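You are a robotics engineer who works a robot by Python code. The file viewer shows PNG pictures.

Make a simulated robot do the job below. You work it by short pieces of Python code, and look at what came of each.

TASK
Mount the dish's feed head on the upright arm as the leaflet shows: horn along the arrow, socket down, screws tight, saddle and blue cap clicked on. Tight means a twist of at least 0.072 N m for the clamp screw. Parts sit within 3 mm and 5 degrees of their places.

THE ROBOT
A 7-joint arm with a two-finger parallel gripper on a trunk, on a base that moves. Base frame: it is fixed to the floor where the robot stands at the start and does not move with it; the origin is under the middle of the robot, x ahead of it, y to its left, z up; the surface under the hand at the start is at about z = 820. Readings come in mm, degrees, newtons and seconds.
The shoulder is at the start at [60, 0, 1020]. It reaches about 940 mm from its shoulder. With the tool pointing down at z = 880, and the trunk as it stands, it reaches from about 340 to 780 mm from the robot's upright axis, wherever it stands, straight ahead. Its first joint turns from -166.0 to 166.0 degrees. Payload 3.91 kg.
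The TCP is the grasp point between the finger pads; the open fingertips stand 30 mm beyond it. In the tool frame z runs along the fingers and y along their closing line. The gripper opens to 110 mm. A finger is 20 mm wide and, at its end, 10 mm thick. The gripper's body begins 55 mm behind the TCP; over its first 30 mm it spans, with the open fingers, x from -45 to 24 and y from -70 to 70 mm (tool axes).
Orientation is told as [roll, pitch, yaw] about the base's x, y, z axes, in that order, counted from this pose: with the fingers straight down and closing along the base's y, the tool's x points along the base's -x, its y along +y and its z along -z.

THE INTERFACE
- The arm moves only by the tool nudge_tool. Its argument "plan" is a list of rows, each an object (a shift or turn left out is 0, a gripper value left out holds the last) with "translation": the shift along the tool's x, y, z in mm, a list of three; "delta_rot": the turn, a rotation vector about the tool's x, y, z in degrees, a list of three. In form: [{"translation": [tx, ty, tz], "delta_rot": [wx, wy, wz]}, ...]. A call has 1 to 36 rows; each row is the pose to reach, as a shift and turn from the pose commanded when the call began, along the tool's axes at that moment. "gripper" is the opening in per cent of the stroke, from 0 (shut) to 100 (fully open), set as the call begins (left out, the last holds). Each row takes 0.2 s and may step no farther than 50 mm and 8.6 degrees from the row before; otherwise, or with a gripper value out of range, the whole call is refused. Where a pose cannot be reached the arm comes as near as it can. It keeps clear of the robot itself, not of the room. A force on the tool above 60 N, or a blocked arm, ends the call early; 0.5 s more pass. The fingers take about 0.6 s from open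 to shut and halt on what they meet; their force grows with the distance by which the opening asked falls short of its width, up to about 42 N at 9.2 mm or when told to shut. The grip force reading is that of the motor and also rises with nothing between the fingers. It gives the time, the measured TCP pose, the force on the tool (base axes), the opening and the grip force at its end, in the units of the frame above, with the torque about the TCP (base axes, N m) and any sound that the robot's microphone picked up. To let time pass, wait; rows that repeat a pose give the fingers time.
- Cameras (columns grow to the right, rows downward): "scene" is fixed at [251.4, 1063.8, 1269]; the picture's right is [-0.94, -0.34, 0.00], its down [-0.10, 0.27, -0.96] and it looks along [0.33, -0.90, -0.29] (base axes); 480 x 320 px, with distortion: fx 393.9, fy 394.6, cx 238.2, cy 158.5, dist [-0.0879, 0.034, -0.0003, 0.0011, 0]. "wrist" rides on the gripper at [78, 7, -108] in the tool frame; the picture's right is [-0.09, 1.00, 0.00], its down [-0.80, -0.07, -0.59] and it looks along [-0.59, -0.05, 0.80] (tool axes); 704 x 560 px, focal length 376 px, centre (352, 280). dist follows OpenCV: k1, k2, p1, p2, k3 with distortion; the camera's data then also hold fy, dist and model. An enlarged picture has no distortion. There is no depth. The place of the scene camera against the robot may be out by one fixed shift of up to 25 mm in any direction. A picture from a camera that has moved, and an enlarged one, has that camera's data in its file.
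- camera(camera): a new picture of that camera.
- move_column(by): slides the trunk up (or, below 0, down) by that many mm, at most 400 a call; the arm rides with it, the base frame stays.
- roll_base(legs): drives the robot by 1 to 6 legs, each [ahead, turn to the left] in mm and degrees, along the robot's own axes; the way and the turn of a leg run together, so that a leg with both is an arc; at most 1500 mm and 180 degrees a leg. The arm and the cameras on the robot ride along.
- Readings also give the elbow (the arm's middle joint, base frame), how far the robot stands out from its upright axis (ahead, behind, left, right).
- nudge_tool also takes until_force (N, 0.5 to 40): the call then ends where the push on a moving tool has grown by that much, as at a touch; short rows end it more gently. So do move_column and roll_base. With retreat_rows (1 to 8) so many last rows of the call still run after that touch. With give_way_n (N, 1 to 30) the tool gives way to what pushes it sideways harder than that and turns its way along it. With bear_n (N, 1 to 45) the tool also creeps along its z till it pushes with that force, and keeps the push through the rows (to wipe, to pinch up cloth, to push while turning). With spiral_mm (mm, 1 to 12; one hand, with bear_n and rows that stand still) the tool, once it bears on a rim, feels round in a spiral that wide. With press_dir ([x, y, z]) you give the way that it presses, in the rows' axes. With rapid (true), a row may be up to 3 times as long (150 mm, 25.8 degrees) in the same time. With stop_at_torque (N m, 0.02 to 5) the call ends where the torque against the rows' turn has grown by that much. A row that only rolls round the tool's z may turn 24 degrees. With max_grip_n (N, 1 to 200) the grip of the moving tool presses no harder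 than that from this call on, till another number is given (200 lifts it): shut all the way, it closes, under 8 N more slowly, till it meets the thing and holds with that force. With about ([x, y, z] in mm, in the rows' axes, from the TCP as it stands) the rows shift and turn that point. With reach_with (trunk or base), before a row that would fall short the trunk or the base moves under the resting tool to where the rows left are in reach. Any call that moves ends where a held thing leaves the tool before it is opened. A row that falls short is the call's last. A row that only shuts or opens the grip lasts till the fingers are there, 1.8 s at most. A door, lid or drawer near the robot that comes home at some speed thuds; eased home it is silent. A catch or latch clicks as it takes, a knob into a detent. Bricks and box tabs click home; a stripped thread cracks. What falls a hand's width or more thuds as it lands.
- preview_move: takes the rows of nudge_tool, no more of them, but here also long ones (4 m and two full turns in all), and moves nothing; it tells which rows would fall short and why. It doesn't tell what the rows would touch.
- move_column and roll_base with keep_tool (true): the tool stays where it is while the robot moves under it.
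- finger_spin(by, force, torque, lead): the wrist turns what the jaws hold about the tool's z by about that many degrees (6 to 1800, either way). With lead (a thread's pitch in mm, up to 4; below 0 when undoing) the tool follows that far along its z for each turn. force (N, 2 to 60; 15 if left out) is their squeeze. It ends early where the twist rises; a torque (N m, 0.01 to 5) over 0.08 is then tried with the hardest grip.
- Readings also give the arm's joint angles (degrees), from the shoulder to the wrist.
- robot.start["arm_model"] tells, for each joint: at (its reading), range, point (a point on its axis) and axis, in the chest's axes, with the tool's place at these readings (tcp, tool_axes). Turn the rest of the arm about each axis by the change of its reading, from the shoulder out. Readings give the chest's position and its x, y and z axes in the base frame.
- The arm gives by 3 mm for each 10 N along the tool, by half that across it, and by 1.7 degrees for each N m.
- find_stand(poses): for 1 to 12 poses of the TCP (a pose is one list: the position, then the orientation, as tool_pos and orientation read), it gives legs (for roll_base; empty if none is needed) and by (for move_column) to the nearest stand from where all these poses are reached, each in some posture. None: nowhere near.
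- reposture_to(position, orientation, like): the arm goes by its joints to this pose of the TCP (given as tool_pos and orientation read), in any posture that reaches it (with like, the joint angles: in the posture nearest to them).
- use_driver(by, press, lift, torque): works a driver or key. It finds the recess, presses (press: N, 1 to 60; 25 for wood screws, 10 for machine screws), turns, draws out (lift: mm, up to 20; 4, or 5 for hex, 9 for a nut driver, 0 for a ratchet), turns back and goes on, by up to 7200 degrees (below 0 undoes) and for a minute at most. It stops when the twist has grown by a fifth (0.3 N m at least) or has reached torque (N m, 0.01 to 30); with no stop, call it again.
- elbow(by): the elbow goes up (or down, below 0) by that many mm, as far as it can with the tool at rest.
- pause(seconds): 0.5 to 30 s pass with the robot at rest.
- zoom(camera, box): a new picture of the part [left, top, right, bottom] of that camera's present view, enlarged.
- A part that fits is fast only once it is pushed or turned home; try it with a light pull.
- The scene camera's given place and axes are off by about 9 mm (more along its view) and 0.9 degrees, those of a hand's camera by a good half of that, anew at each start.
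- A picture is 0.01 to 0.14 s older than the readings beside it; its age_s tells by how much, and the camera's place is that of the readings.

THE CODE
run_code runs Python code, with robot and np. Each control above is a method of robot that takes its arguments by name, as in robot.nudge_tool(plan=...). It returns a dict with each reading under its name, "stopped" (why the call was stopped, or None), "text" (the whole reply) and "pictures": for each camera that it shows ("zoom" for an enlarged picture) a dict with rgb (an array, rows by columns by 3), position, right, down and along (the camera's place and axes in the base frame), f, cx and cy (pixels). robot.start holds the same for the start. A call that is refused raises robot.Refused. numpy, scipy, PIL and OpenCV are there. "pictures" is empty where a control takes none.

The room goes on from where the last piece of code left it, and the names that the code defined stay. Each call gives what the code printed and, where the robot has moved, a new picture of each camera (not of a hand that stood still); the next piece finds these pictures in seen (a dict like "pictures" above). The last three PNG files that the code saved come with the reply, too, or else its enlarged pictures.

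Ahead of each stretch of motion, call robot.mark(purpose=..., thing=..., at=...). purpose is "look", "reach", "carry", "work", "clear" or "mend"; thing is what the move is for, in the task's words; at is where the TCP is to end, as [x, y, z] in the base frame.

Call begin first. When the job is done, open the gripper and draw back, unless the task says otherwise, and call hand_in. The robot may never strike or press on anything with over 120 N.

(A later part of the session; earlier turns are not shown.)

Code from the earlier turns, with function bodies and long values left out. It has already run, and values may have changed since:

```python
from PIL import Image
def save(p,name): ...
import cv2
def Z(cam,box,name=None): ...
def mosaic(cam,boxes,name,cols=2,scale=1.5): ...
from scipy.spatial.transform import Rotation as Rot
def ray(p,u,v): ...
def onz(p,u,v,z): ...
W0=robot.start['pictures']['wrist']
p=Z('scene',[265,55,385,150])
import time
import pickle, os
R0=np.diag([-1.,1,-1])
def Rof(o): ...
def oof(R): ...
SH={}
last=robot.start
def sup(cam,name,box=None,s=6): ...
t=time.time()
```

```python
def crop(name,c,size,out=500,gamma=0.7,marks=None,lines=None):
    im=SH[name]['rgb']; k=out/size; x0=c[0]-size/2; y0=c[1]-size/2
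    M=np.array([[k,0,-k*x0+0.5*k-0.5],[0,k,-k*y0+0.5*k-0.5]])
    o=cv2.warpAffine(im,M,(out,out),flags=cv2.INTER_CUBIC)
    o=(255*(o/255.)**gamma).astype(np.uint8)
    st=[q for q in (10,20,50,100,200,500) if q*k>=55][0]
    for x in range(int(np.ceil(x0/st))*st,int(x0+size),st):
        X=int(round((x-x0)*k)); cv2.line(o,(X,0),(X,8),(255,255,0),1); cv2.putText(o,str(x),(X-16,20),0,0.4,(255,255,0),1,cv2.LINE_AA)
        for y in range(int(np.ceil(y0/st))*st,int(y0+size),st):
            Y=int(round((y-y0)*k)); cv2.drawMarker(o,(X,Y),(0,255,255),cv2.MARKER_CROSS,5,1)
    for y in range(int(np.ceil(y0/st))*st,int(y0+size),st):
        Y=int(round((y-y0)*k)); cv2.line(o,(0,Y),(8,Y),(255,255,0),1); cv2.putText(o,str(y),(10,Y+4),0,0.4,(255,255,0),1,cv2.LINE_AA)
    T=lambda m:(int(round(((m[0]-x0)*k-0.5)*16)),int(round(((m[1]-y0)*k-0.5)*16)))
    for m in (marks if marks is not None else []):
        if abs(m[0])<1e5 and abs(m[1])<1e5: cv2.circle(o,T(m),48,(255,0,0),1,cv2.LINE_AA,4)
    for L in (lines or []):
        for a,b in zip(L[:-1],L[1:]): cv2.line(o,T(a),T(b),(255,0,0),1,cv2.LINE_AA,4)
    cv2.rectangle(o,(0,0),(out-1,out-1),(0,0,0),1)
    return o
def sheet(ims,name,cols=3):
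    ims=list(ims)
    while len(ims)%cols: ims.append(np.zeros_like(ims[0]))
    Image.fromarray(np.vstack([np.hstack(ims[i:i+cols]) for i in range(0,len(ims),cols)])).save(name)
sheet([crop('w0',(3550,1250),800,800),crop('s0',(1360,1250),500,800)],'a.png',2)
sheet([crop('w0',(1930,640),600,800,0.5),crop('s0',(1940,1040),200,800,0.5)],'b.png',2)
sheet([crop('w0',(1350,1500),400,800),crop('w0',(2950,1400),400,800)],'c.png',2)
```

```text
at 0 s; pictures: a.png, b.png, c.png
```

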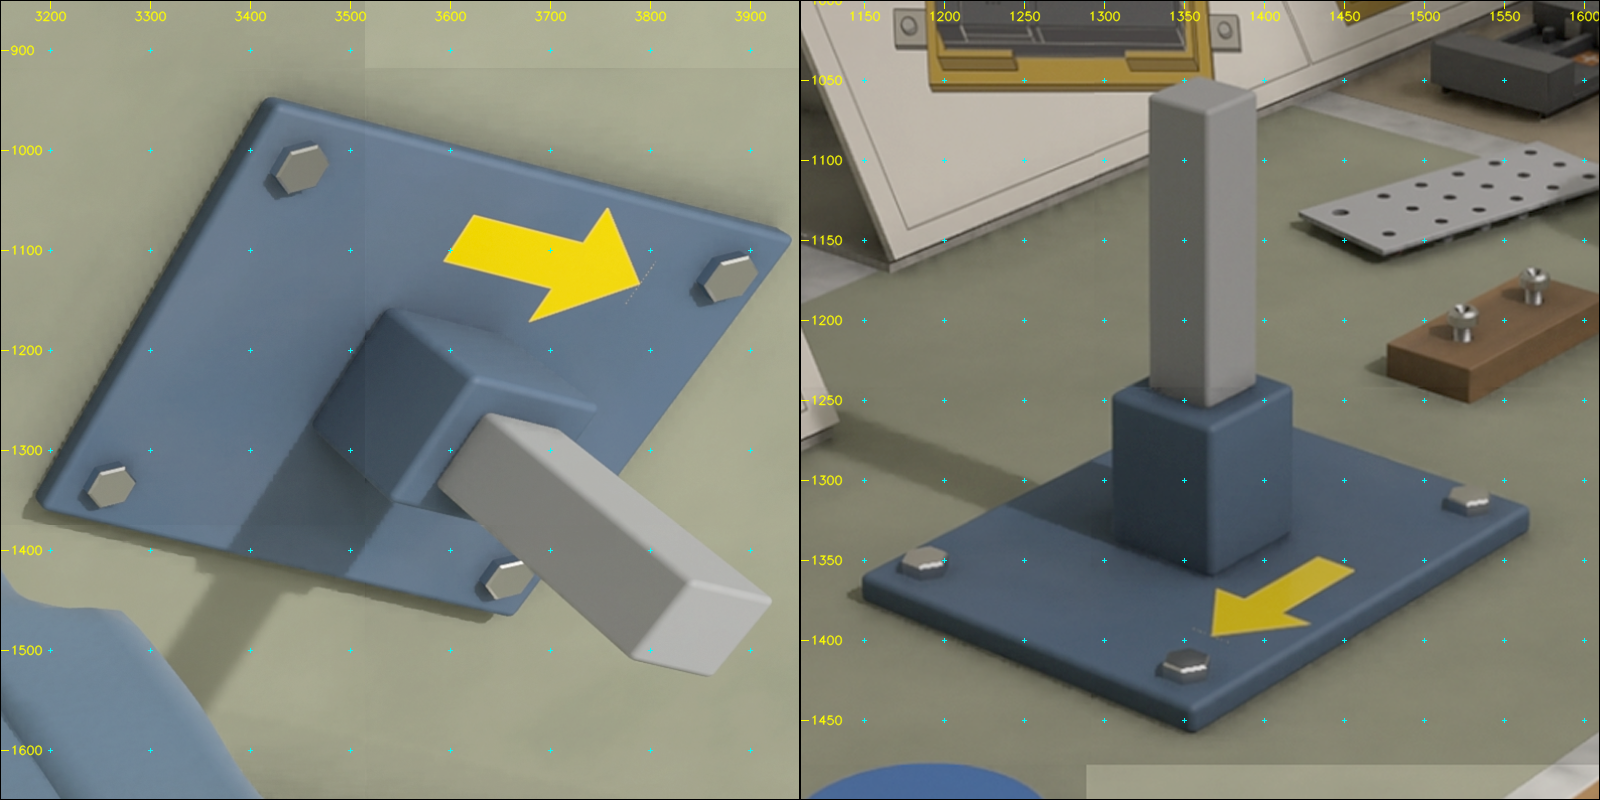

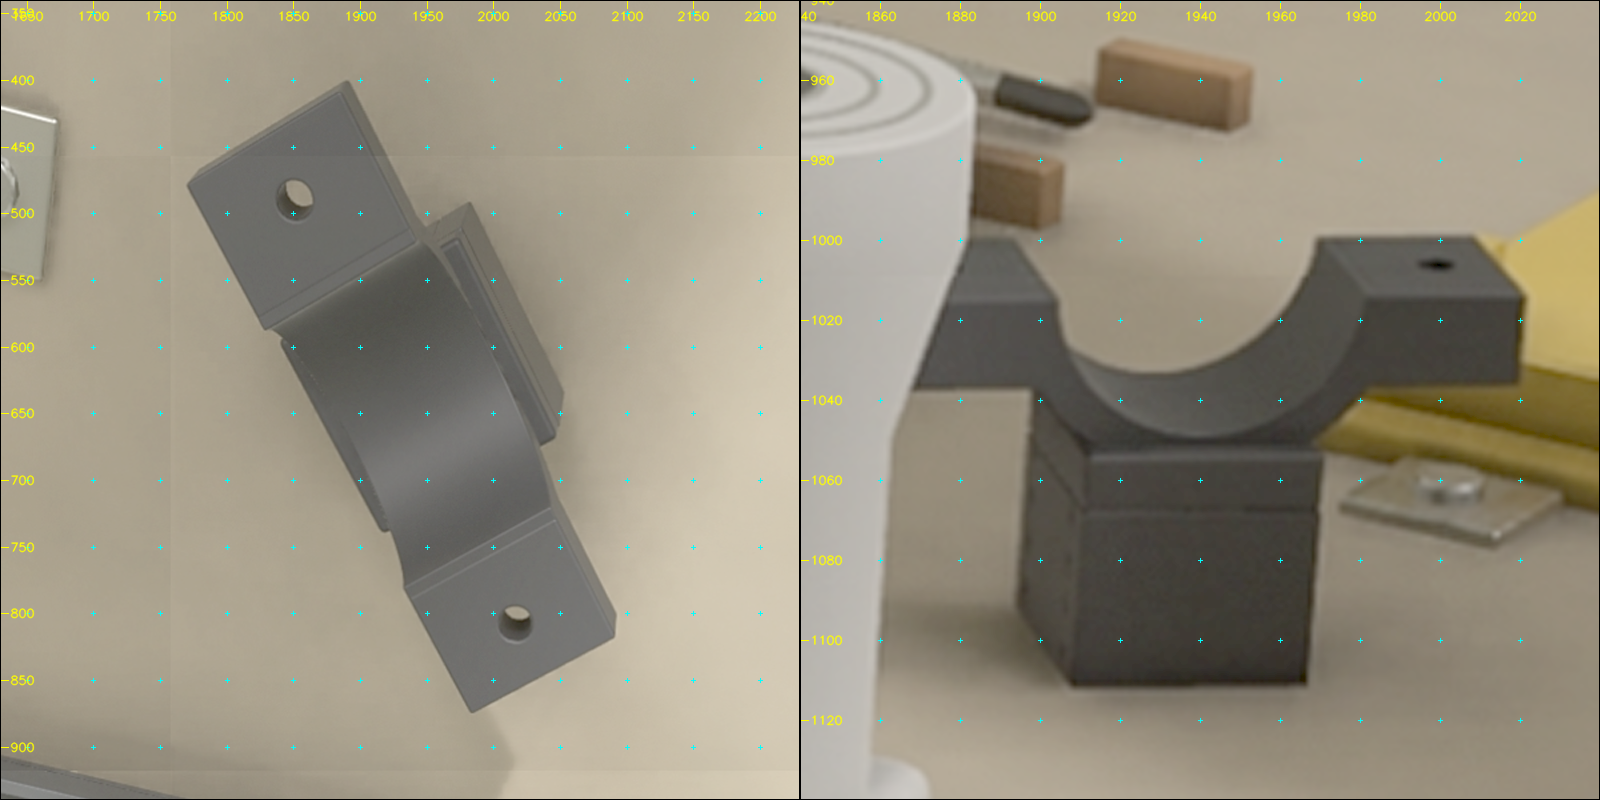

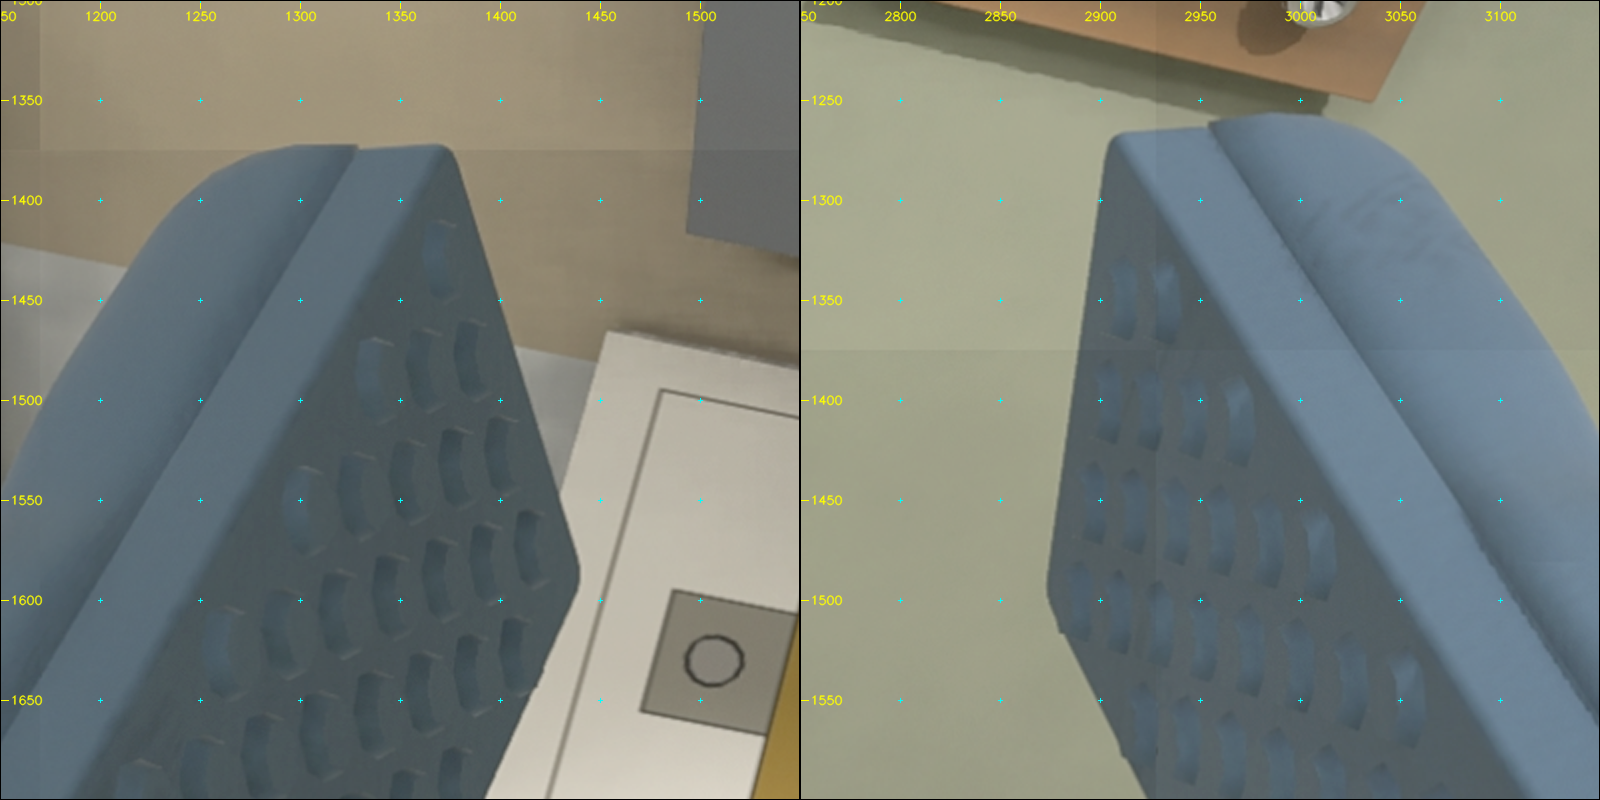

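```python
sheet([crop('w0',(2500,1340),500,533),crop('w0',(2930,1160),400,533),crop('w0',(2600,340),300,533),crop('s0',(1520,1125),240,533),crop('s0',(1545,1205),160,533),crop('s0',(1950,1200),160,533)],'a.png',3)
sheet([crop('w0',(625,1200),360,533,0.5),crop('w0',(1080,900),400,533),crop('w0',(250,250),400,533),crop('s0',(1845,900),130,533,0.5),crop('s0',(1910,970),130,533),crop('s0',(2150,940),130,533)],'b.png',3)
sheet([crop('w0',(2750,800),520,800,1),crop('s0',(1790,1085),320,800,1)],'c.png',2)
```

```text
at 0 s; pictures: a.png, b.png, c.png
```

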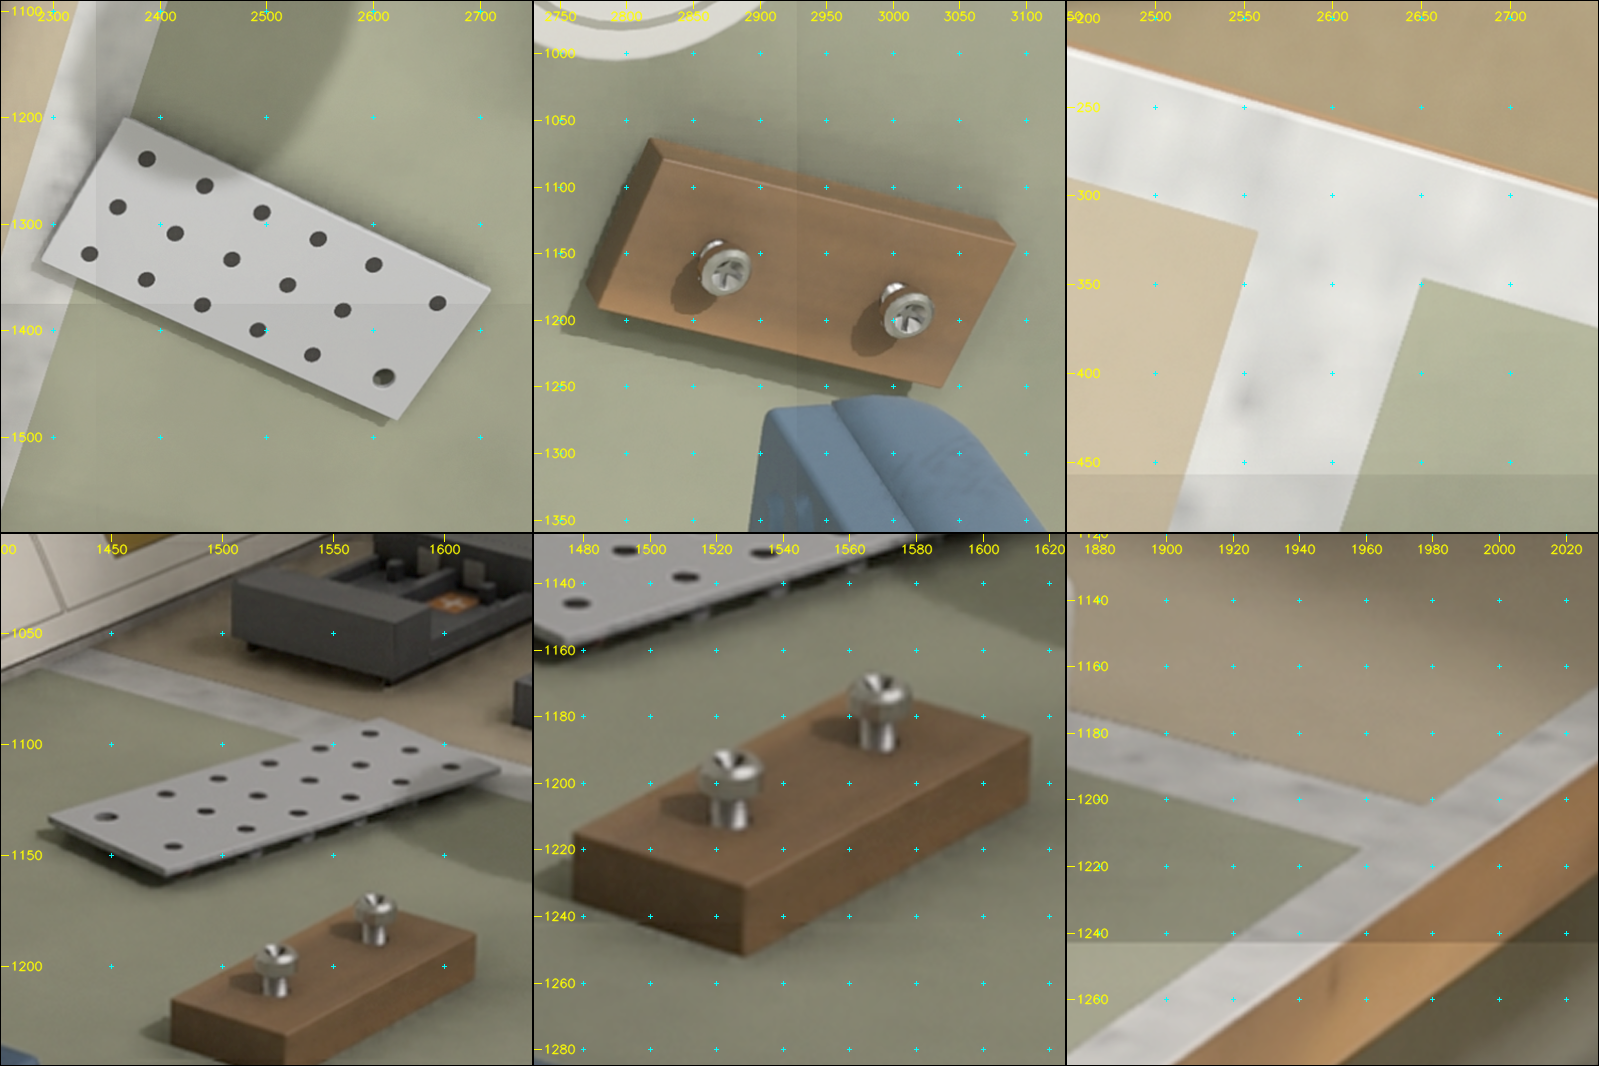

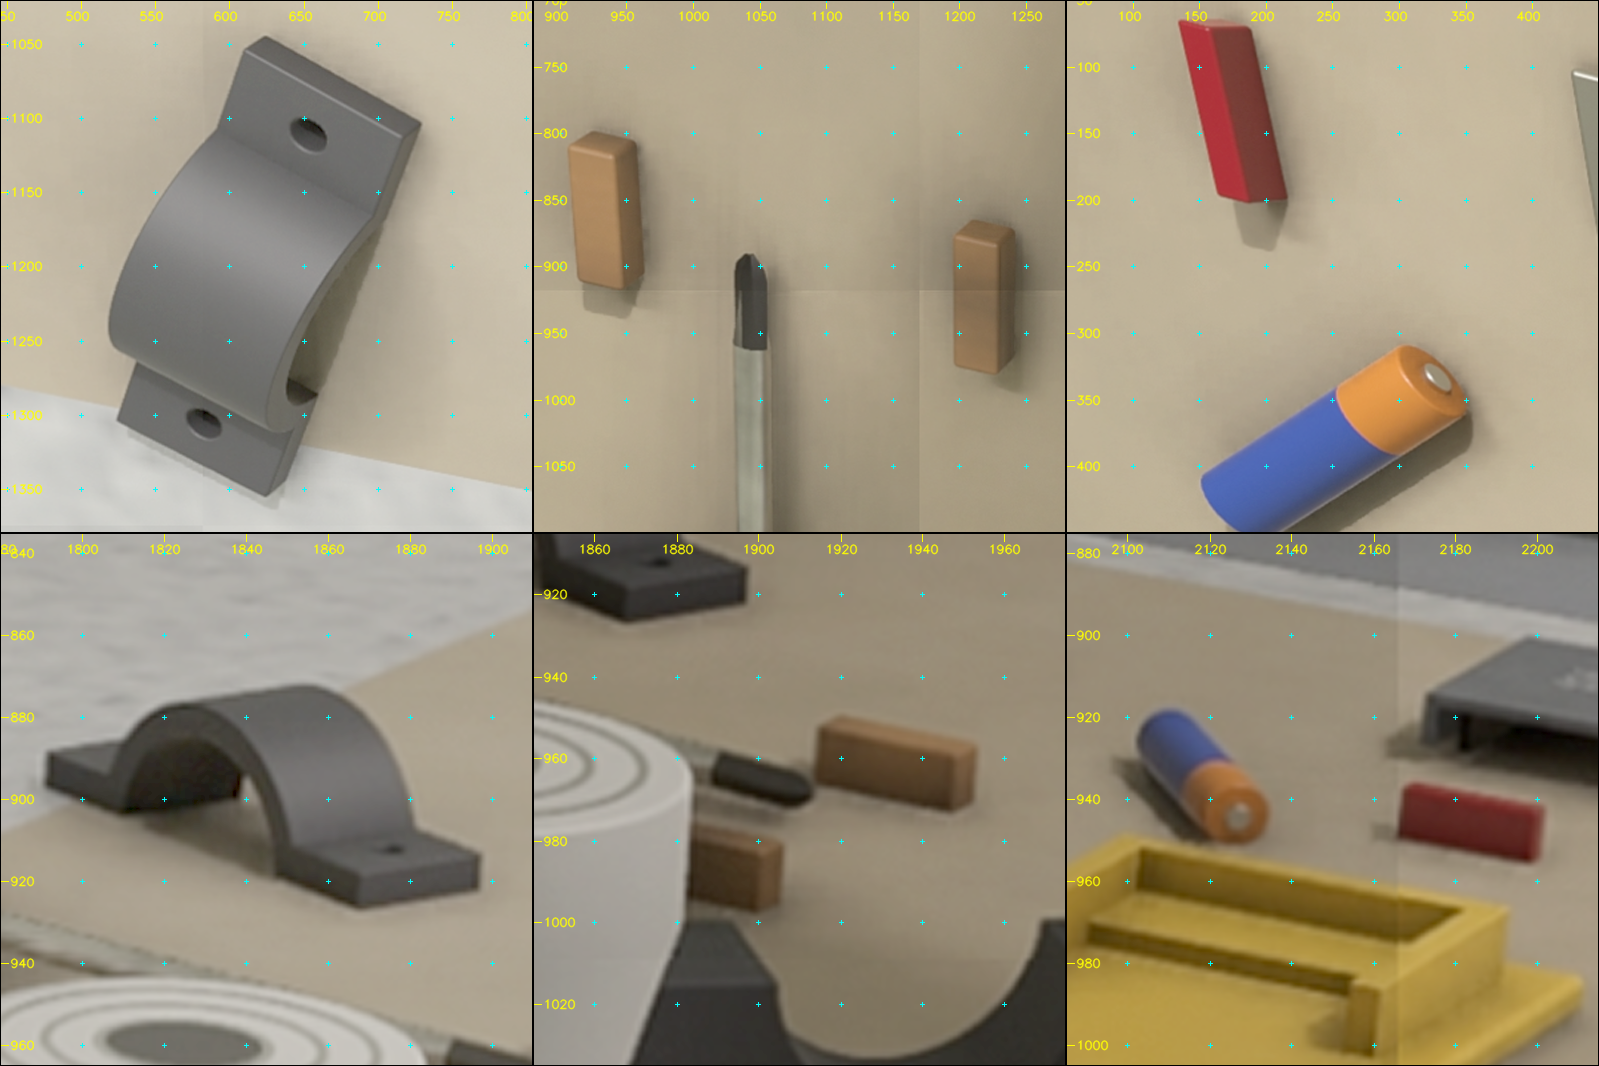

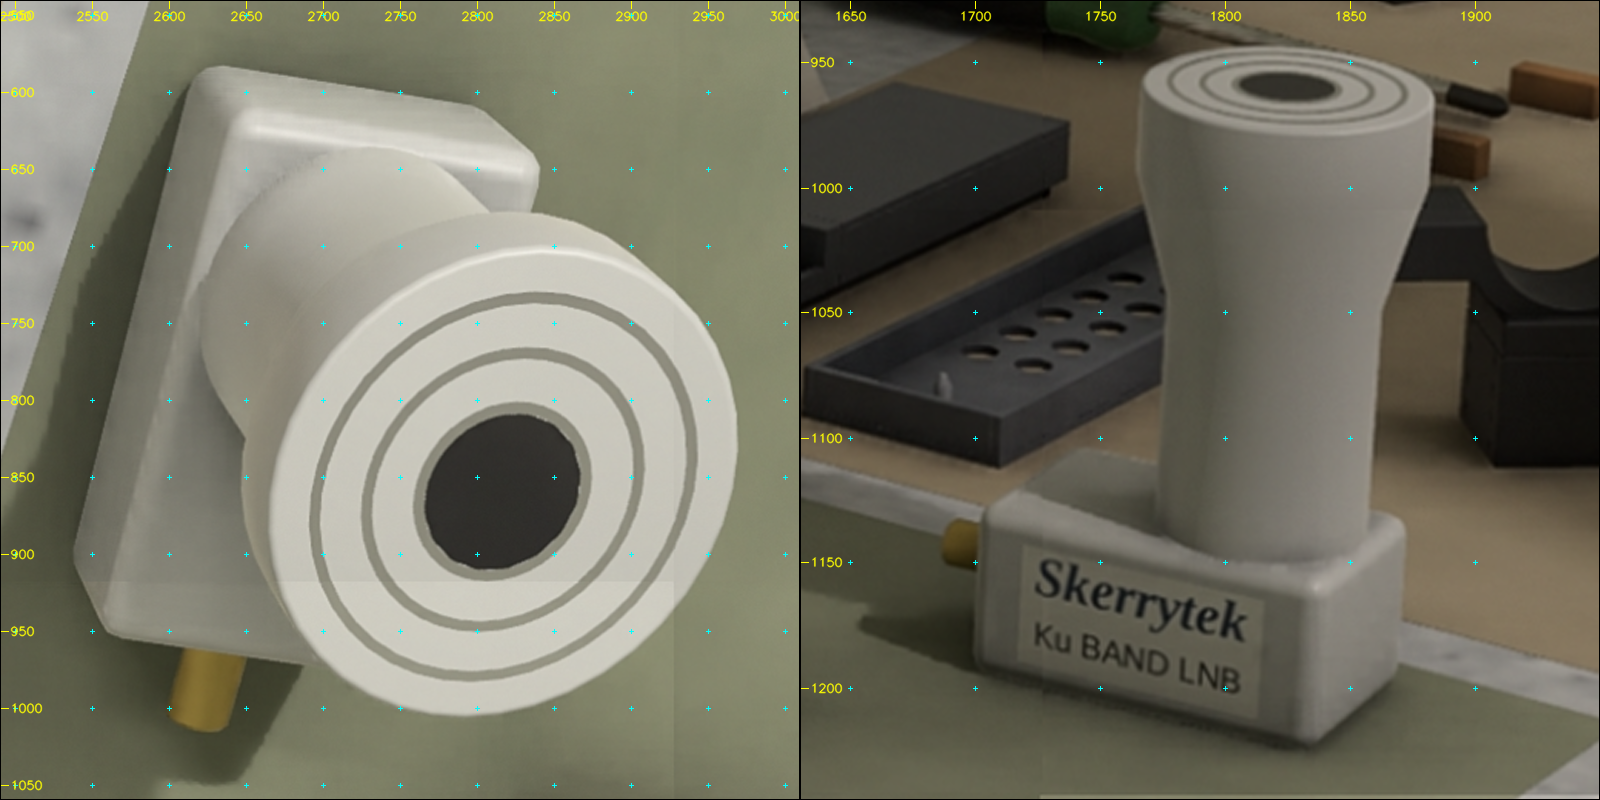

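```python
from scipy.optimize import least_squares
OB={}
def ob(img,**kw):
    for k,v in kw.items(): OB[(img,k)]=np.array(v,float)
ob('w0',bA=(3453,1018),bB=(3881,1129),bC=(3660,1431),bD=(3261,1337),aT=(3790,1133),aW1=(3758,1057),aW2=(3678,1172),aE1=(3624,1064.5),aE2=(3593,1110.5),
   pA=(3841,1428),pB=(3923,1449),pC=(3861,1527),pD=(3782,1508),sh1=(1850.5,490.5),sh2=(2016.5,807.5),sA=(1769.5,479),sB=(1885,411),sC=(2091,817),sD=(1984,874),
   k1=(2387.7,1239),k2=(2334,1328.3),k3=(2660.6,1374.5),k4=(2610.3,1444.6),k5=(2543,1423),k6=(2467.5,1333.5),
   wA=(2828,1078.5),wB=(3092.5,1142.5),wC=(3036,1251.5),wD=(2779,1190.5),sc1=(2876.5,1165.5),sc2=(3013.5,1198),m1=(2558,320.3),m2=(2651,346.3),
   ch1=(653,1111),ch2=(582.5,1305),cA=(610.5,1054.5),cB=(716,1112.5),cC=(624.5,1355),cD=(524,1303.5),tip=(1041.5,890),bat=(328,334),horn=(2816,860.5))
ob('s0',bA=(1528,1309),bB=(1351,1411.5),bC=(1187,1347),aT=(1366.5,1397.5),aW1=(1429,1389.5),aW2=(1369.5,1367.5),aE1=(1457,1356),aE2=(1434,1347.5),
   pB=(1364,1069),pC=(1327,1059),pA=(1395,1057),pD=(1359,1047),sh1=(1999,1006),sB=(2021.5,1014),sA=(2008.5,999),
   k1=(1603.2,1110.2),k2=(1566.7,1095.3),k3=(1478,1146.2),k4=(1447.8,1132.8),k5=(1474.8,1122.5),k6=(1539.5,1116.3),
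   wA=(1614.7,1185.6),wB=(1529,1231),wC=(1476.7,1215),sc1=(1569,1170.5),sc2=(1524.3,1193.5),m1=(1977.5,1202),m2=(1959,1214.5),
   ch1=(1875.7,912.2),cA=(1897.5,913.6),cB=(1868,918),cC=(1791.3,888.7),tip=(1913.3,968.3),bat=(2126.8,944.2),horn=(1824.5,959.5))
FP={'fLn':((10,-55,30),(1375,1371)),'fLf':((-10,-55,30),(1441.5,1590)),'fRn':((10,55,30),(2904.5,1267)),'fRf':((-10,55,30),(2872.5,1497))}
SAMEZ=[['bA','bB','bC','bD'],['aT','aW1','aW2','aE1','aE2'],['pA','pB','pC','pD'],['sh1','sh2','sA','sB','sC','sD'],['wA','wB','wC','wD'],['m1','m2'],['ch1','ch2','cA','cB','cC','cD'],['sc1','sc2']]
def nomR(d):
    M=np.array([d['right'],d['down'],d['along']]).T; u,_,vt=np.linalg.svd(M); return u@vt
d=SH['w0']; Rt=Rof(d['to']); print(Rt.T@(d['position']-d['tp'])); np.set_printoptions(precision=4); print(Rt.T@nomR(d)); np.set_printoptions(precision=2)
MT=Rt.T@(d['position']-d['tp']); MR=Rt.T@nomR(d)
rv=lambda v: Rot.from_rotvec(np.radians(v)).as_matrix()
CAL=dict(w=np.zeros(6),s=np.zeros(6),e={},P={},ft=np.array([30.,10.]))
def toolpose(name,C=None):
    C=C or CAL; d=SH[name]; e=C['e'].get(d.get('same',name),np.zeros(6))
    if d['cam']=='wrist':
        Rt=nomR(d)@MR.T; tp=d['position']-Rt@MT
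    else: Rt=Rof(d['to']); tp=d['tp']
    return tp+e[:3], rv(e[3:])@Rt
def campose(name,C=None):
    C=C or CAL; d=SH[name]
    if d['cam']=='scene': return d['position']+C['s'][:3], rv(C['s'][3:])@nomR(d)
    tp,Rt=toolpose(name,C)
    return tp+Rt@(MT+C['w'][:3]), Rt@rv(C['w'][3:])@MR
def proj(name,P,C=None,cp=None):
    d=SH[name]; o,Rc=cp or campose(name,C); q=(np.asarray(P,float)-o)@Rc
    return np.stack([d['cx']+d['f']*q[...,0]/q[...,2],d['cy']+d['f']*q[...,1]/q[...,2]],-1)
def rayc(name,uv):
    d=SH[name]; o,Rc=campose(name); v=Rc@np.array([(uv[0]-d['cx'])/d['f'],(uv[1]-d['cy'])/d['f'],1]); return o,v/np.linalg.norm(v)
def atz(name,uv,z):
    o,v=rayc(name,uv); return o+v*(z-o[2])/v[2]
def tri(*prs):
    A=np.zeros((3,3)); b=np.zeros(3); rs=[rayc(n,uv) for n,uv in prs]
    for o,v in rs:
        M=np.eye(3)-np.outer(v,v); A+=M; b+=M@o
    P=np.linalg.solve(A,b); return P,[round(float(np.linalg.norm(np.cross(P-o,v))),2) for o,v in rs]
TOB=[]  # (image, tool-frame point, uv, sigma)
EXTRA=[]
def BA(verbose=True,sp=0.3,sr=0.06):
    names=sorted({k for _,k in OB}); imgs=sorted({i for i,_ in OB}|{t[0] for t in TOB}); wim=[i for i in imgs if SH[i]['cam']=='wrist']
    for n in names:
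        if n not in CAL['P']:
            prs=[(i,uv) for (i,k),uv in OB.items() if k==n]
            CAL['P'][n]=tri(*prs)[0] if len(prs)>1 else atz(*prs[0],830)
    def un(x):
        C=dict(w=x[:6],s=x[6:12],ft=x[12:14]); j=14
        C['e']={i:x[j+6*a:j+6*a+6] for a,i in enumerate(wim)}; j+=6*len(wim)
        C['P']={n:x[j+3*a:j+3*a+3] for a,n in enumerate(names)}; return C
    x0=np.concatenate([CAL['w'],CAL['s'],CAL['ft']]+[CAL['e'].get(i,np.zeros(6)) for i in wim]+[CAL['P'][n] for n in names])
    by={i:[k for (j,k) in OB if j==i] for i in imgs}; uvs={i:np.array([OB[(i,k)] for k in by[i]]) for i in imgs}
    def res(x):
        C=un(x); r=[]; cps={i:campose(i,C) for i in imgs}
        for i in imgs:
            if by[i]: r.append(((proj(i,np.array([C['P'][k] for k in by[i]]),C,cps[i])-uvs[i])/(1.0 if SH[i]['cam']=='wrist' else 0.6)).ravel())
        tp,Rt=toolpose('w0',C)
        for p,uv in FP.values():
            q=np.array([np.sign(p[0])*C['ft'][1],p[1],C['ft'][0]]); r.append((proj('w0',tp+Rt@q,C,cps['w0'])-uv)/2.)
        for i,p,uv,sg in TOB:
            tp,Rt=toolpose(i,C); r.append((proj(i,tp+Rt@np.array(p),C,cps[i])-uv)/sg)
        for g in SAMEZ:
            z=np.array([C['P'][k][2] for k in g if k in C['P']]); r.append((z-z.mean())/0.1)
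        r+= [C['w']/np.array([4,4,4,.5,.5,.5]),C['s']/np.array([15,15,15,.7,.7,.7]),(C['ft']-[30,10])/[0.4,0.3]]
        r+= [e/np.array([sp]*3+[sr]*3) for e in C['e'].values()]
        r.append([(C['P']['m1'][2]-820)/5])
        for f in EXTRA: r.append(np.atleast_1d(f(C)))
        return np.concatenate(r)
    s=least_squares(res,x0,loss='soft_l1',f_scale=2,x_scale='jac'); C=un(s.x); CAL.update(C)
    sd=np.sqrt(np.diag(np.linalg.pinv(s.jac.T@s.jac))); S=un(sd)
    print('cost',round(s.cost,1),'n',len(s.fun)-len(s.x),'\nw',C['w'],S['w'],'\ns',C['s'],S['s'],C['ft'])
    for i in wim: print(i,C['e'][i])
    for (i,k),uv in OB.items():
        e=proj(i,C['P'][k])-uv
        if np.abs(e).max()>2: print('res',i,k,e)
    if verbose:
        for n in (names if verbose is True else verbose): print(n,C['P'][n],S['P'][n])
for p,uv in FP.values():
    tp,Rt=toolpose('w0'); print(proj('w0',tp+Rt@np.array(p)),uv)
BA()
for p,uv in FP.values():
    tp,Rt=toolpose('w0'); print(proj('w0',tp+Rt@np.array(p)),uv)
```

```text
[  77.22    7.25 -107.92]
[[-0.086  -0.8021 -0.591 ]
 [ 0.9963 -0.0689 -0.0516]
 [ 0.0007 -0.5932  0.8051]]
[1288.94 1333.91] (1375, 1371)
[1371.05 1576.98] (1441.5, 1590)
[2925.51 1205.35] (2904.5, 1267)
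[2889.72 1466.54] (2872.5, 1497)
cost 15.6 n 70 
w [ 5.96 -0.84 -8.42  0.45  0.57 -0.28] [0.44 0.58 0.51 0.15 0.17 0.12] 
s [ -6.65 -13.88  -7.91  -0.09   0.55   0.06] [2.77 9.68 3.05 0.14 0.15 0.13] [30.03  9.57]
w0 [ 0.    0.01  0.01 -0.    0.01 -0.  ]
aE1 [526.21 228.5  825.2 ] [2.35 3.15 4.41]
aE2 [537.5  224.59 825.19] [2.42 3.13 4.41]
aT [547.45 274.35 825.15] [2.53 3.53 4.41]
aW1 [526.89 259.82 825.2 ] [2.38 3.4  4.41]
aW2 [555.62 250.33 825.17] [2.56 3.35 4.41]
bA [510.24 183.01 828.53] [2.2  2.78 4.38]
bB [546.47 293.32 828.55] [2.53 3.68 4.39]
bC [628.5  266.53 828.57] [3.1  3.52 4.39]
bD [591.97 155.77 828.55] [2.81 2.6  4.39]
bat [ 315.58 -483.94  823.41] [1.28 3.4  4.59]
cA [ 465.64 -496.88  824.75] [1.9  3.55 4.61]
cB [ 482.   -477.84  824.76] [2.   3.39 4.61]
cC [ 544.79 -531.9   824.75] [2.49 3.92 4.62]
cD [ 528.12 -551.02  824.76] [2.39 4.08 4.61]
ch1 [ 480.16 -493.17  824.77] [2.   3.52 4.61]
ch2 [ 529.75 -535.97  824.76] [2.39 3.94 4.61]
horn [426.87  -0.44 939.04] [1.38 1.25 3.45]
k1 [549.03 -67.97 823.48] [2.36 1.31 4.42]
k2 [573.15 -82.21 823.52] [2.54 1.31 4.43]
k3 [593.67   3.39 823.3 ] [2.71 1.66 4.43]
k4 [614.07  -8.83 823.16] [2.86 1.63 4.44]
k5 [605.84 -27.12 823.34] [2.79 1.54 4.44]
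k6 [577.43 -47.52 823.43] [2.57 1.41 4.43]
m1 [351.24 -30.37 817.1 ] [1.25 1.22 4.43]
m2 [357.43 -11.23 817.13] [1.28 1.32 4.43]
pA [557.16 218.33 946.29] [2.43 3.   3.44]
pB [563.38 236.71 946.34] [2.48 3.15 3.44]
pC [581.68 230.86 946.35] [2.62 3.11 3.44]
pD [575.38 212.62 946.35] [2.56 2.96 3.44]
sA [ 359.7  -187.87  870.92] [1.1  1.07 4.02]
sB [ 350.21 -164.24  870.92] [1.06 0.95 4.02]
sC [ 426.94 -132.15  870.93] [1.47 0.95 4.02]
sD [ 436.67 -155.6   870.93] [1.53 1.02 4.02]
sc1 [532.88  49.16 836.7 ] [2.26 1.83 4.29]
sc2 [544.09  83.44 836.7 ] [2.36 2.08 4.29]
sh1 [ 362.91 -172.75  870.95] [1.11 1.   4.02]
sh2 [ 423.81 -147.33  870.93] [1.44 0.98 4.02]
tip [ 436.26 -378.71  823.57] [1.64 2.54 4.53]
wA [513.47  37.83 827.62] [2.13 1.75 4.37]
wB [535.14 103.9  827.64] [2.31 2.22 4.37]
wC [563.41  94.7  827.62] [2.52 2.19 4.37]
wD [541.73  28.68 827.63] [2.35 1.71 4.37]
[1373.18 1366.68] (1375, 1371)
[1442.83 1594.33] (1441.5, 1590)
[2905.1  1260.25] (2904.5, 1267)
[2872.29 1503.28] (2872.5, 1497)
at 0 s; pictures: none, as the robot has not moved
```

```python
mosaic('scene',[[300,130,480,320],[300,0,480,140],[305,0,385,70],[270,200,420,320]],'a.png')
AM=robot.start['arm_model']; Q0=np.array(AM['at']); QR=np.array(AM['range']); AP=np.array(AM['point']); AX=np.array(AM['axis']); AX=AX/np.linalg.norm(AX,axis=1)[:,None]
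def fk(q,allp=False):
    R=np.eye(3); t=np.zeros(3); pts=[]
    for i in range(7):
        pts.append(R@AP[i]+t)
        Ri=rv(AX[i]*(q[i]-Q0[i])); t=R@(AP[i]-Ri@AP[i])+t; R=R@Ri
    p=R@np.array(AM['tcp'])+t; Rt=R@np.array(AM['tool_axes']).T
    return (p,Rt,pts) if allp else (p,Rt)
def ik(p,R,q0,chest=(0,0,1020),hd=0):
    Rb=rv([0,0,hd]); p=Rb.T@(np.array(p)-chest); R=Rb.T@R
    def f(q):
        a,b=fk(q); return np.concatenate([a-p,np.degrees(Rot.from_matrix(b@R.T).as_rotvec())*4,(q-q0)*0.02])
    s=least_squares(f,np.clip(q0,QR[:,0]+.1,QR[:,1]-.1),bounds=(QR[:,0],QR[:,1])); return s.x,np.linalg.norm(s.fun[:6])
TZ=817.1
av=np.array([np.cos(np.radians(71.8)),np.sin(np.radians(71.8)),0]); bv=np.array([av[1],-av[0],0]); zv=np.array([0,0,1.])
# table edge, wall, leaflets
for n,uv in dict(edge1=(2500,232),edge2=(1290,0),edge3=(4200,715),wall1=(0,1770),wall2=(800,1905),leafL=(1452,1467),leafR=(2880,1758),hrear=(1020,1625),hfront=(1048,1290)).items():
    P=atz('w0',uv,TZ+(14 if n[0]=='h' else 0)); print(n,P,'b',round(P@bv,1),'a',round(P@av,1))
for n,uv in dict(leaf1=(1132,1270),leaf1b=(168,1710),leaf2=(1166,1168)).items():
    P=atz('s0',uv,TZ); print(n,P,'b',round(P@bv,1),'a',round(P@av,1))
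o,v=rayc('s0',(880,645)); a1=atz('s0',(1132,1270),TZ)@av; P=o+v*(a1-o@av)/(v@av); print('leaf top',P,P@bv)
o,v=rayc('s0',(942,603)); a1=atz('s0',(1166,1168),TZ)@av; P=o+v*(a1-o@av)/(v@av); print('leaf2 top',P,P@bv)
PC=np.mean([CAL['P'][k] for k in('pA','pB','pC','pD')],0); print(PC,PC@bv,PC@av)
print('cap',atz('s0',(1185,1517),TZ+15))
```

```text
edge1 [334.92 -42.47 817.1 ] b 331.4 a 64.3
edge2 [ 278.21 -273.69  817.1 ] b 349.8 a -173.1
edge3 [457.43 336.53 817.1 ] b 329.4 a 462.6
wall1 [ 670.02 -795.93  817.1 ] b 885.1 a -546.8
wall2 [ 742.06 -574.14  817.1 ] b 884.3 a -313.6
leafL [ 599.75 -325.31  817.1 ] b 671.4 a -121.7
leafR [732.97  78.01 817.1 ] b 671.9 a 303.0
hrear [ 633.03 -454.97  831.1 ] b 743.5 a -234.5
hfront [ 532.38 -409.65  831.1 ] b 633.7 a -222.9
leaf1 [694.38 185.63 817.1 ] b 601.7 a 393.2
leaf1b [826.11 585.48 817.1 ] b 601.9 a 814.2
leaf2 [733.    72.11 817.1 ] b 673.8 a 297.4
leaf top [ 836.07  139.04 1080.5 ] 750.8197702525714
leaf2 top [ 871.91   26.44 1081.68] 820.0266928734017
[569.4  224.63 946.33] 470.7522792046844 391.2370006535927
cap [569.46 391.59 832.1 ]
at 0 s; pictures: a.png
```

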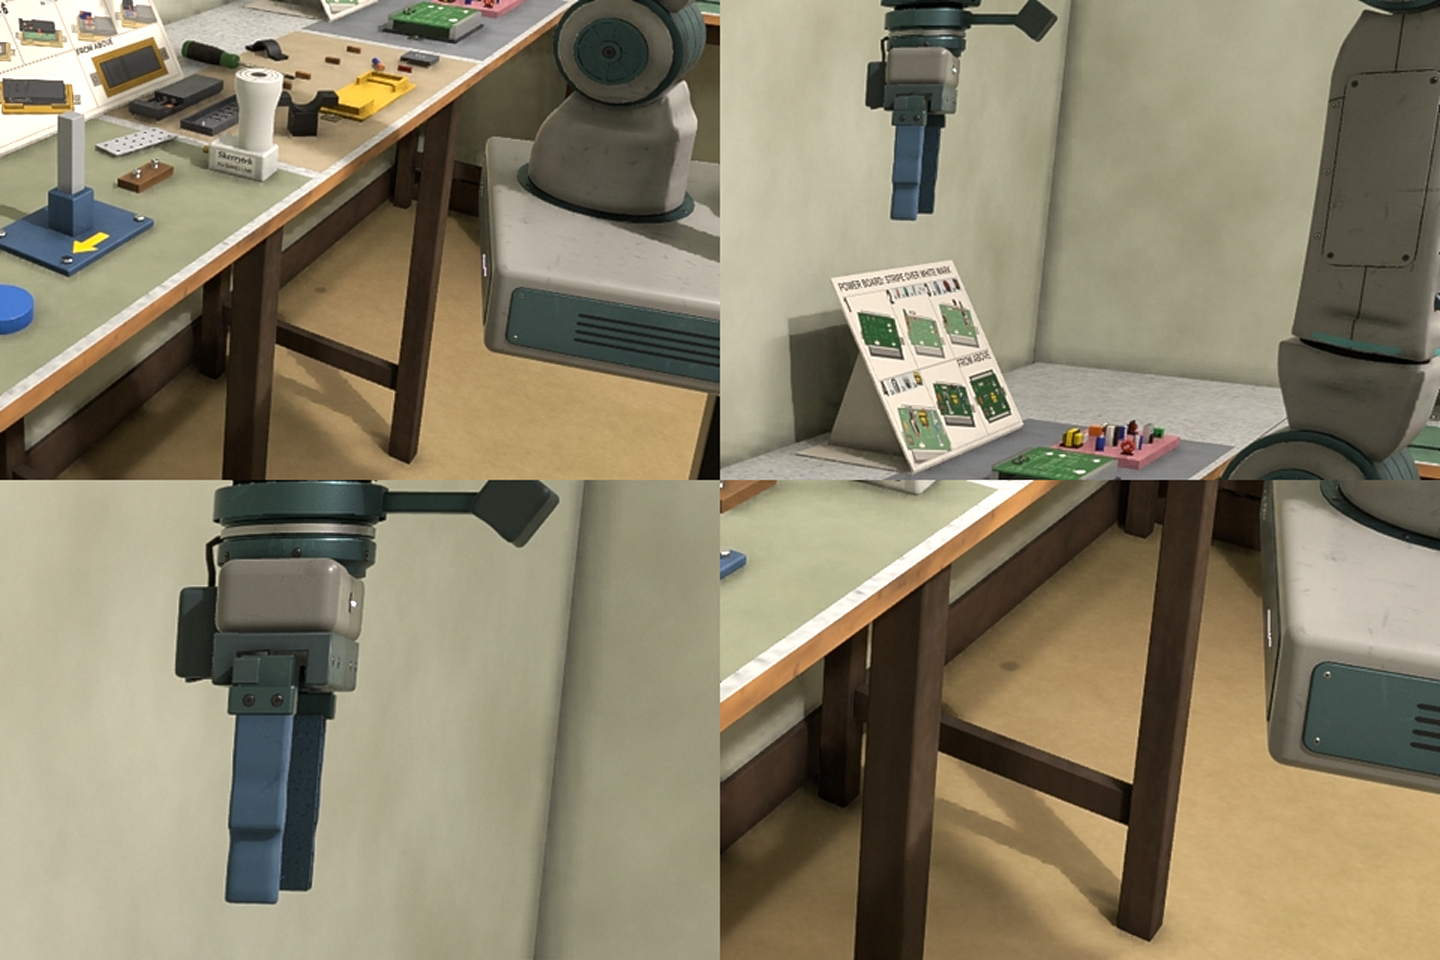

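```python
sup('scene','s0h',[300,0,385,70])
tp,Rt=toolpose('s0h')
def fingerbox(tp,Rt,w):
    L=[]
    for sg in (-1,1):
        for y in (w/2,w/2+10):
            L.append([tp+Rt@np.array([x,sg*y,z]) for x,z in ((-10,0),(-10,30),(10,30),(10,0))])
    return L
c=proj('s0h',tp+Rt@[0,0,20])
sheet([crop('s0h',c,160,800,0.5,lines=[proj('s0h',l) for l in fingerbox(tp,Rt,110)]),crop('s0',(977,1175),250,800,0.6)],'a.png',2)
for l in fingerbox(tp,Rt,110): print(proj('s0h',l)[1:3].ravel())
```

```text
[1994.38  348.99 2035.86  350.1 ]
[1996.94  348.19 2038.11  349.29]
[1963.4   358.66 2008.56  359.94]
[1960.29  359.63 2005.82  360.93]
at 0 s; pictures: a.png
```

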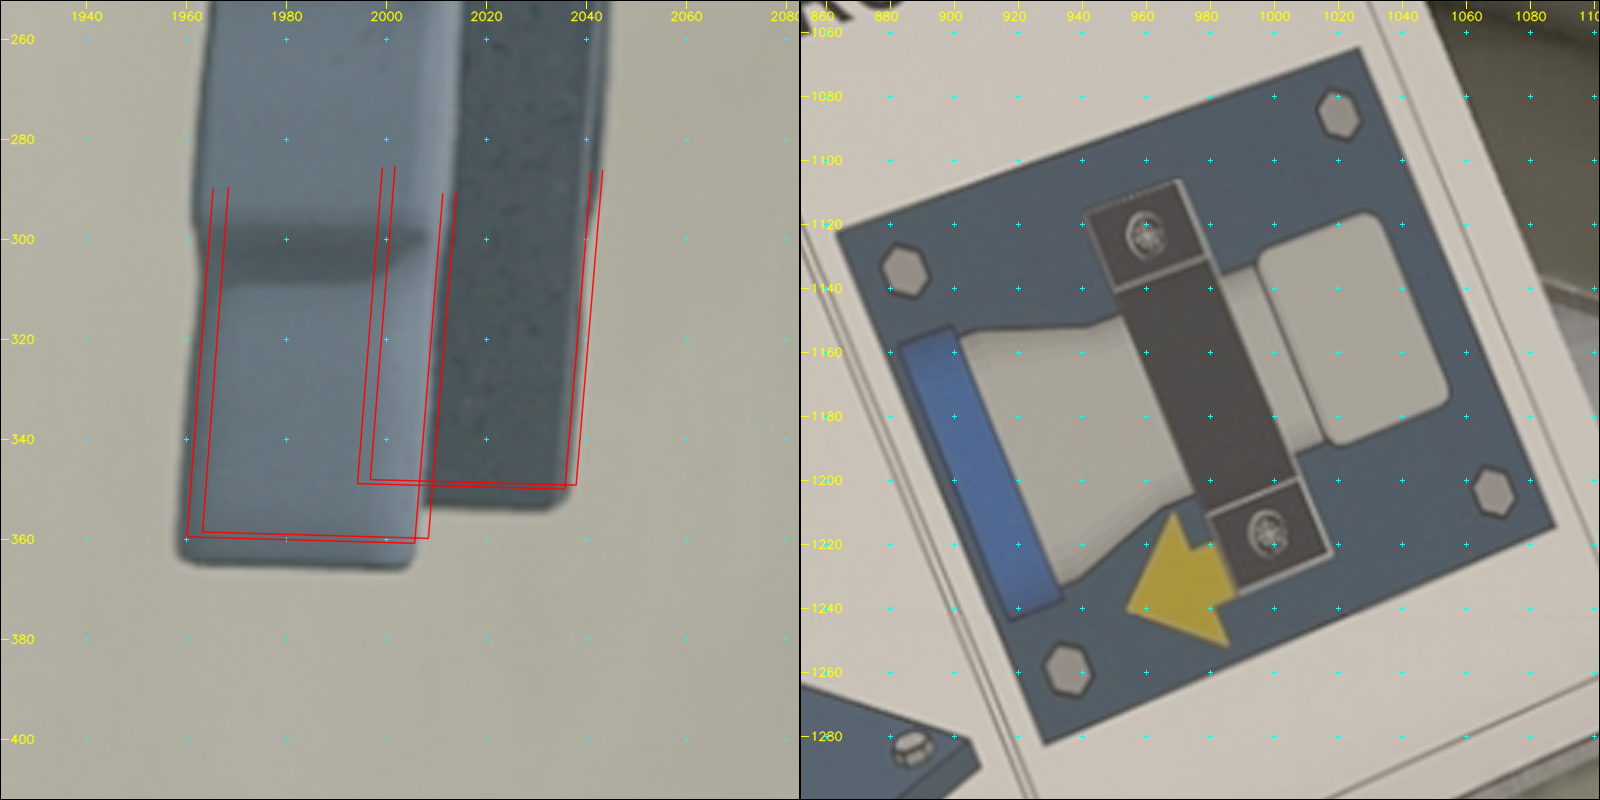

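```python
SH['s0h']['same']='w0'
TOB[:]=[('s0h',(-10,65,30),np.array([1958.0,365.0]),1.0),('s0h',(10,55,30),np.array([2006.5,365.5]),1.0),('s0h',(10,-65,30),np.array([2037,354.]),1.0)]
BA(['m1','pA','pB','pC','pD','sA','sB','sC','sD','sh1','sh2','horn'])
src=np.float32([[863,1122.5],[1027,1064.5],[1088,1214.5],[928.3,1283]])-0.5
dst=np.float32([[50,50],[1450,50],[1450,1150],[50,1150]])
H=cv2.getPerspectiveTransform(src,dst); o=cv2.warpPerspective(SH['s0']['rgb'],H,(1500,1200),flags=cv2.INTER_CUBIC); o=(255*(o/255.)**0.6).astype(np.uint8)
for x in range(-70,71,10):
    cv2.line(o,(750+x*10,585),(750+x*10,615),(255,0,0),1); cv2.putText(o,str(x),(735+x*10,580),0,0.5,(255,0,0),1)
Image.fromarray(o).save('a.png')
```

```text
cost 17.2 n 76 
w [ 6.06 -1.01 -8.61  0.41  0.54 -0.3 ] [0.43 0.52 0.51 0.14 0.16 0.11] 
s [ -6.28 -26.33  -6.13  -0.08   0.57   0.08] [2.51 4.33 2.57 0.12 0.15 0.12] [29.86  9.57]
w0 [ 0.    0.01 -0.01 -0.01  0.01 -0.  ]
m1 [350.77 -31.1  823.55] [1.09 1.01 1.54]
pA [554.34 214.96 951.28] [1.23 1.65 1.23]
pB [560.49 233.16 951.33] [1.26 1.72 1.23]
pC [578.6  227.38 951.34] [1.29 1.71 1.24]
pD [572.37 209.32 951.34] [1.26 1.64 1.23]
sA [ 359.17 -186.78  876.83] [0.92 0.82 1.37]
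sB [ 349.78 -163.43  876.83] [0.91 0.79 1.37]
sC [ 425.6  -131.69  876.83] [1.01 0.87 1.37]
sD [ 435.22 -154.86  876.83] [1.03 0.88 1.37]
sh1 [ 362.33 -171.84  876.85] [0.92 0.81 1.37]
sh2 [ 422.51 -146.7   876.83] [1.   0.86 1.37]
horn [425.5   -1.54 944.12] [0.86 0.89 1.13]
at 0 s; pictures: a.png
```

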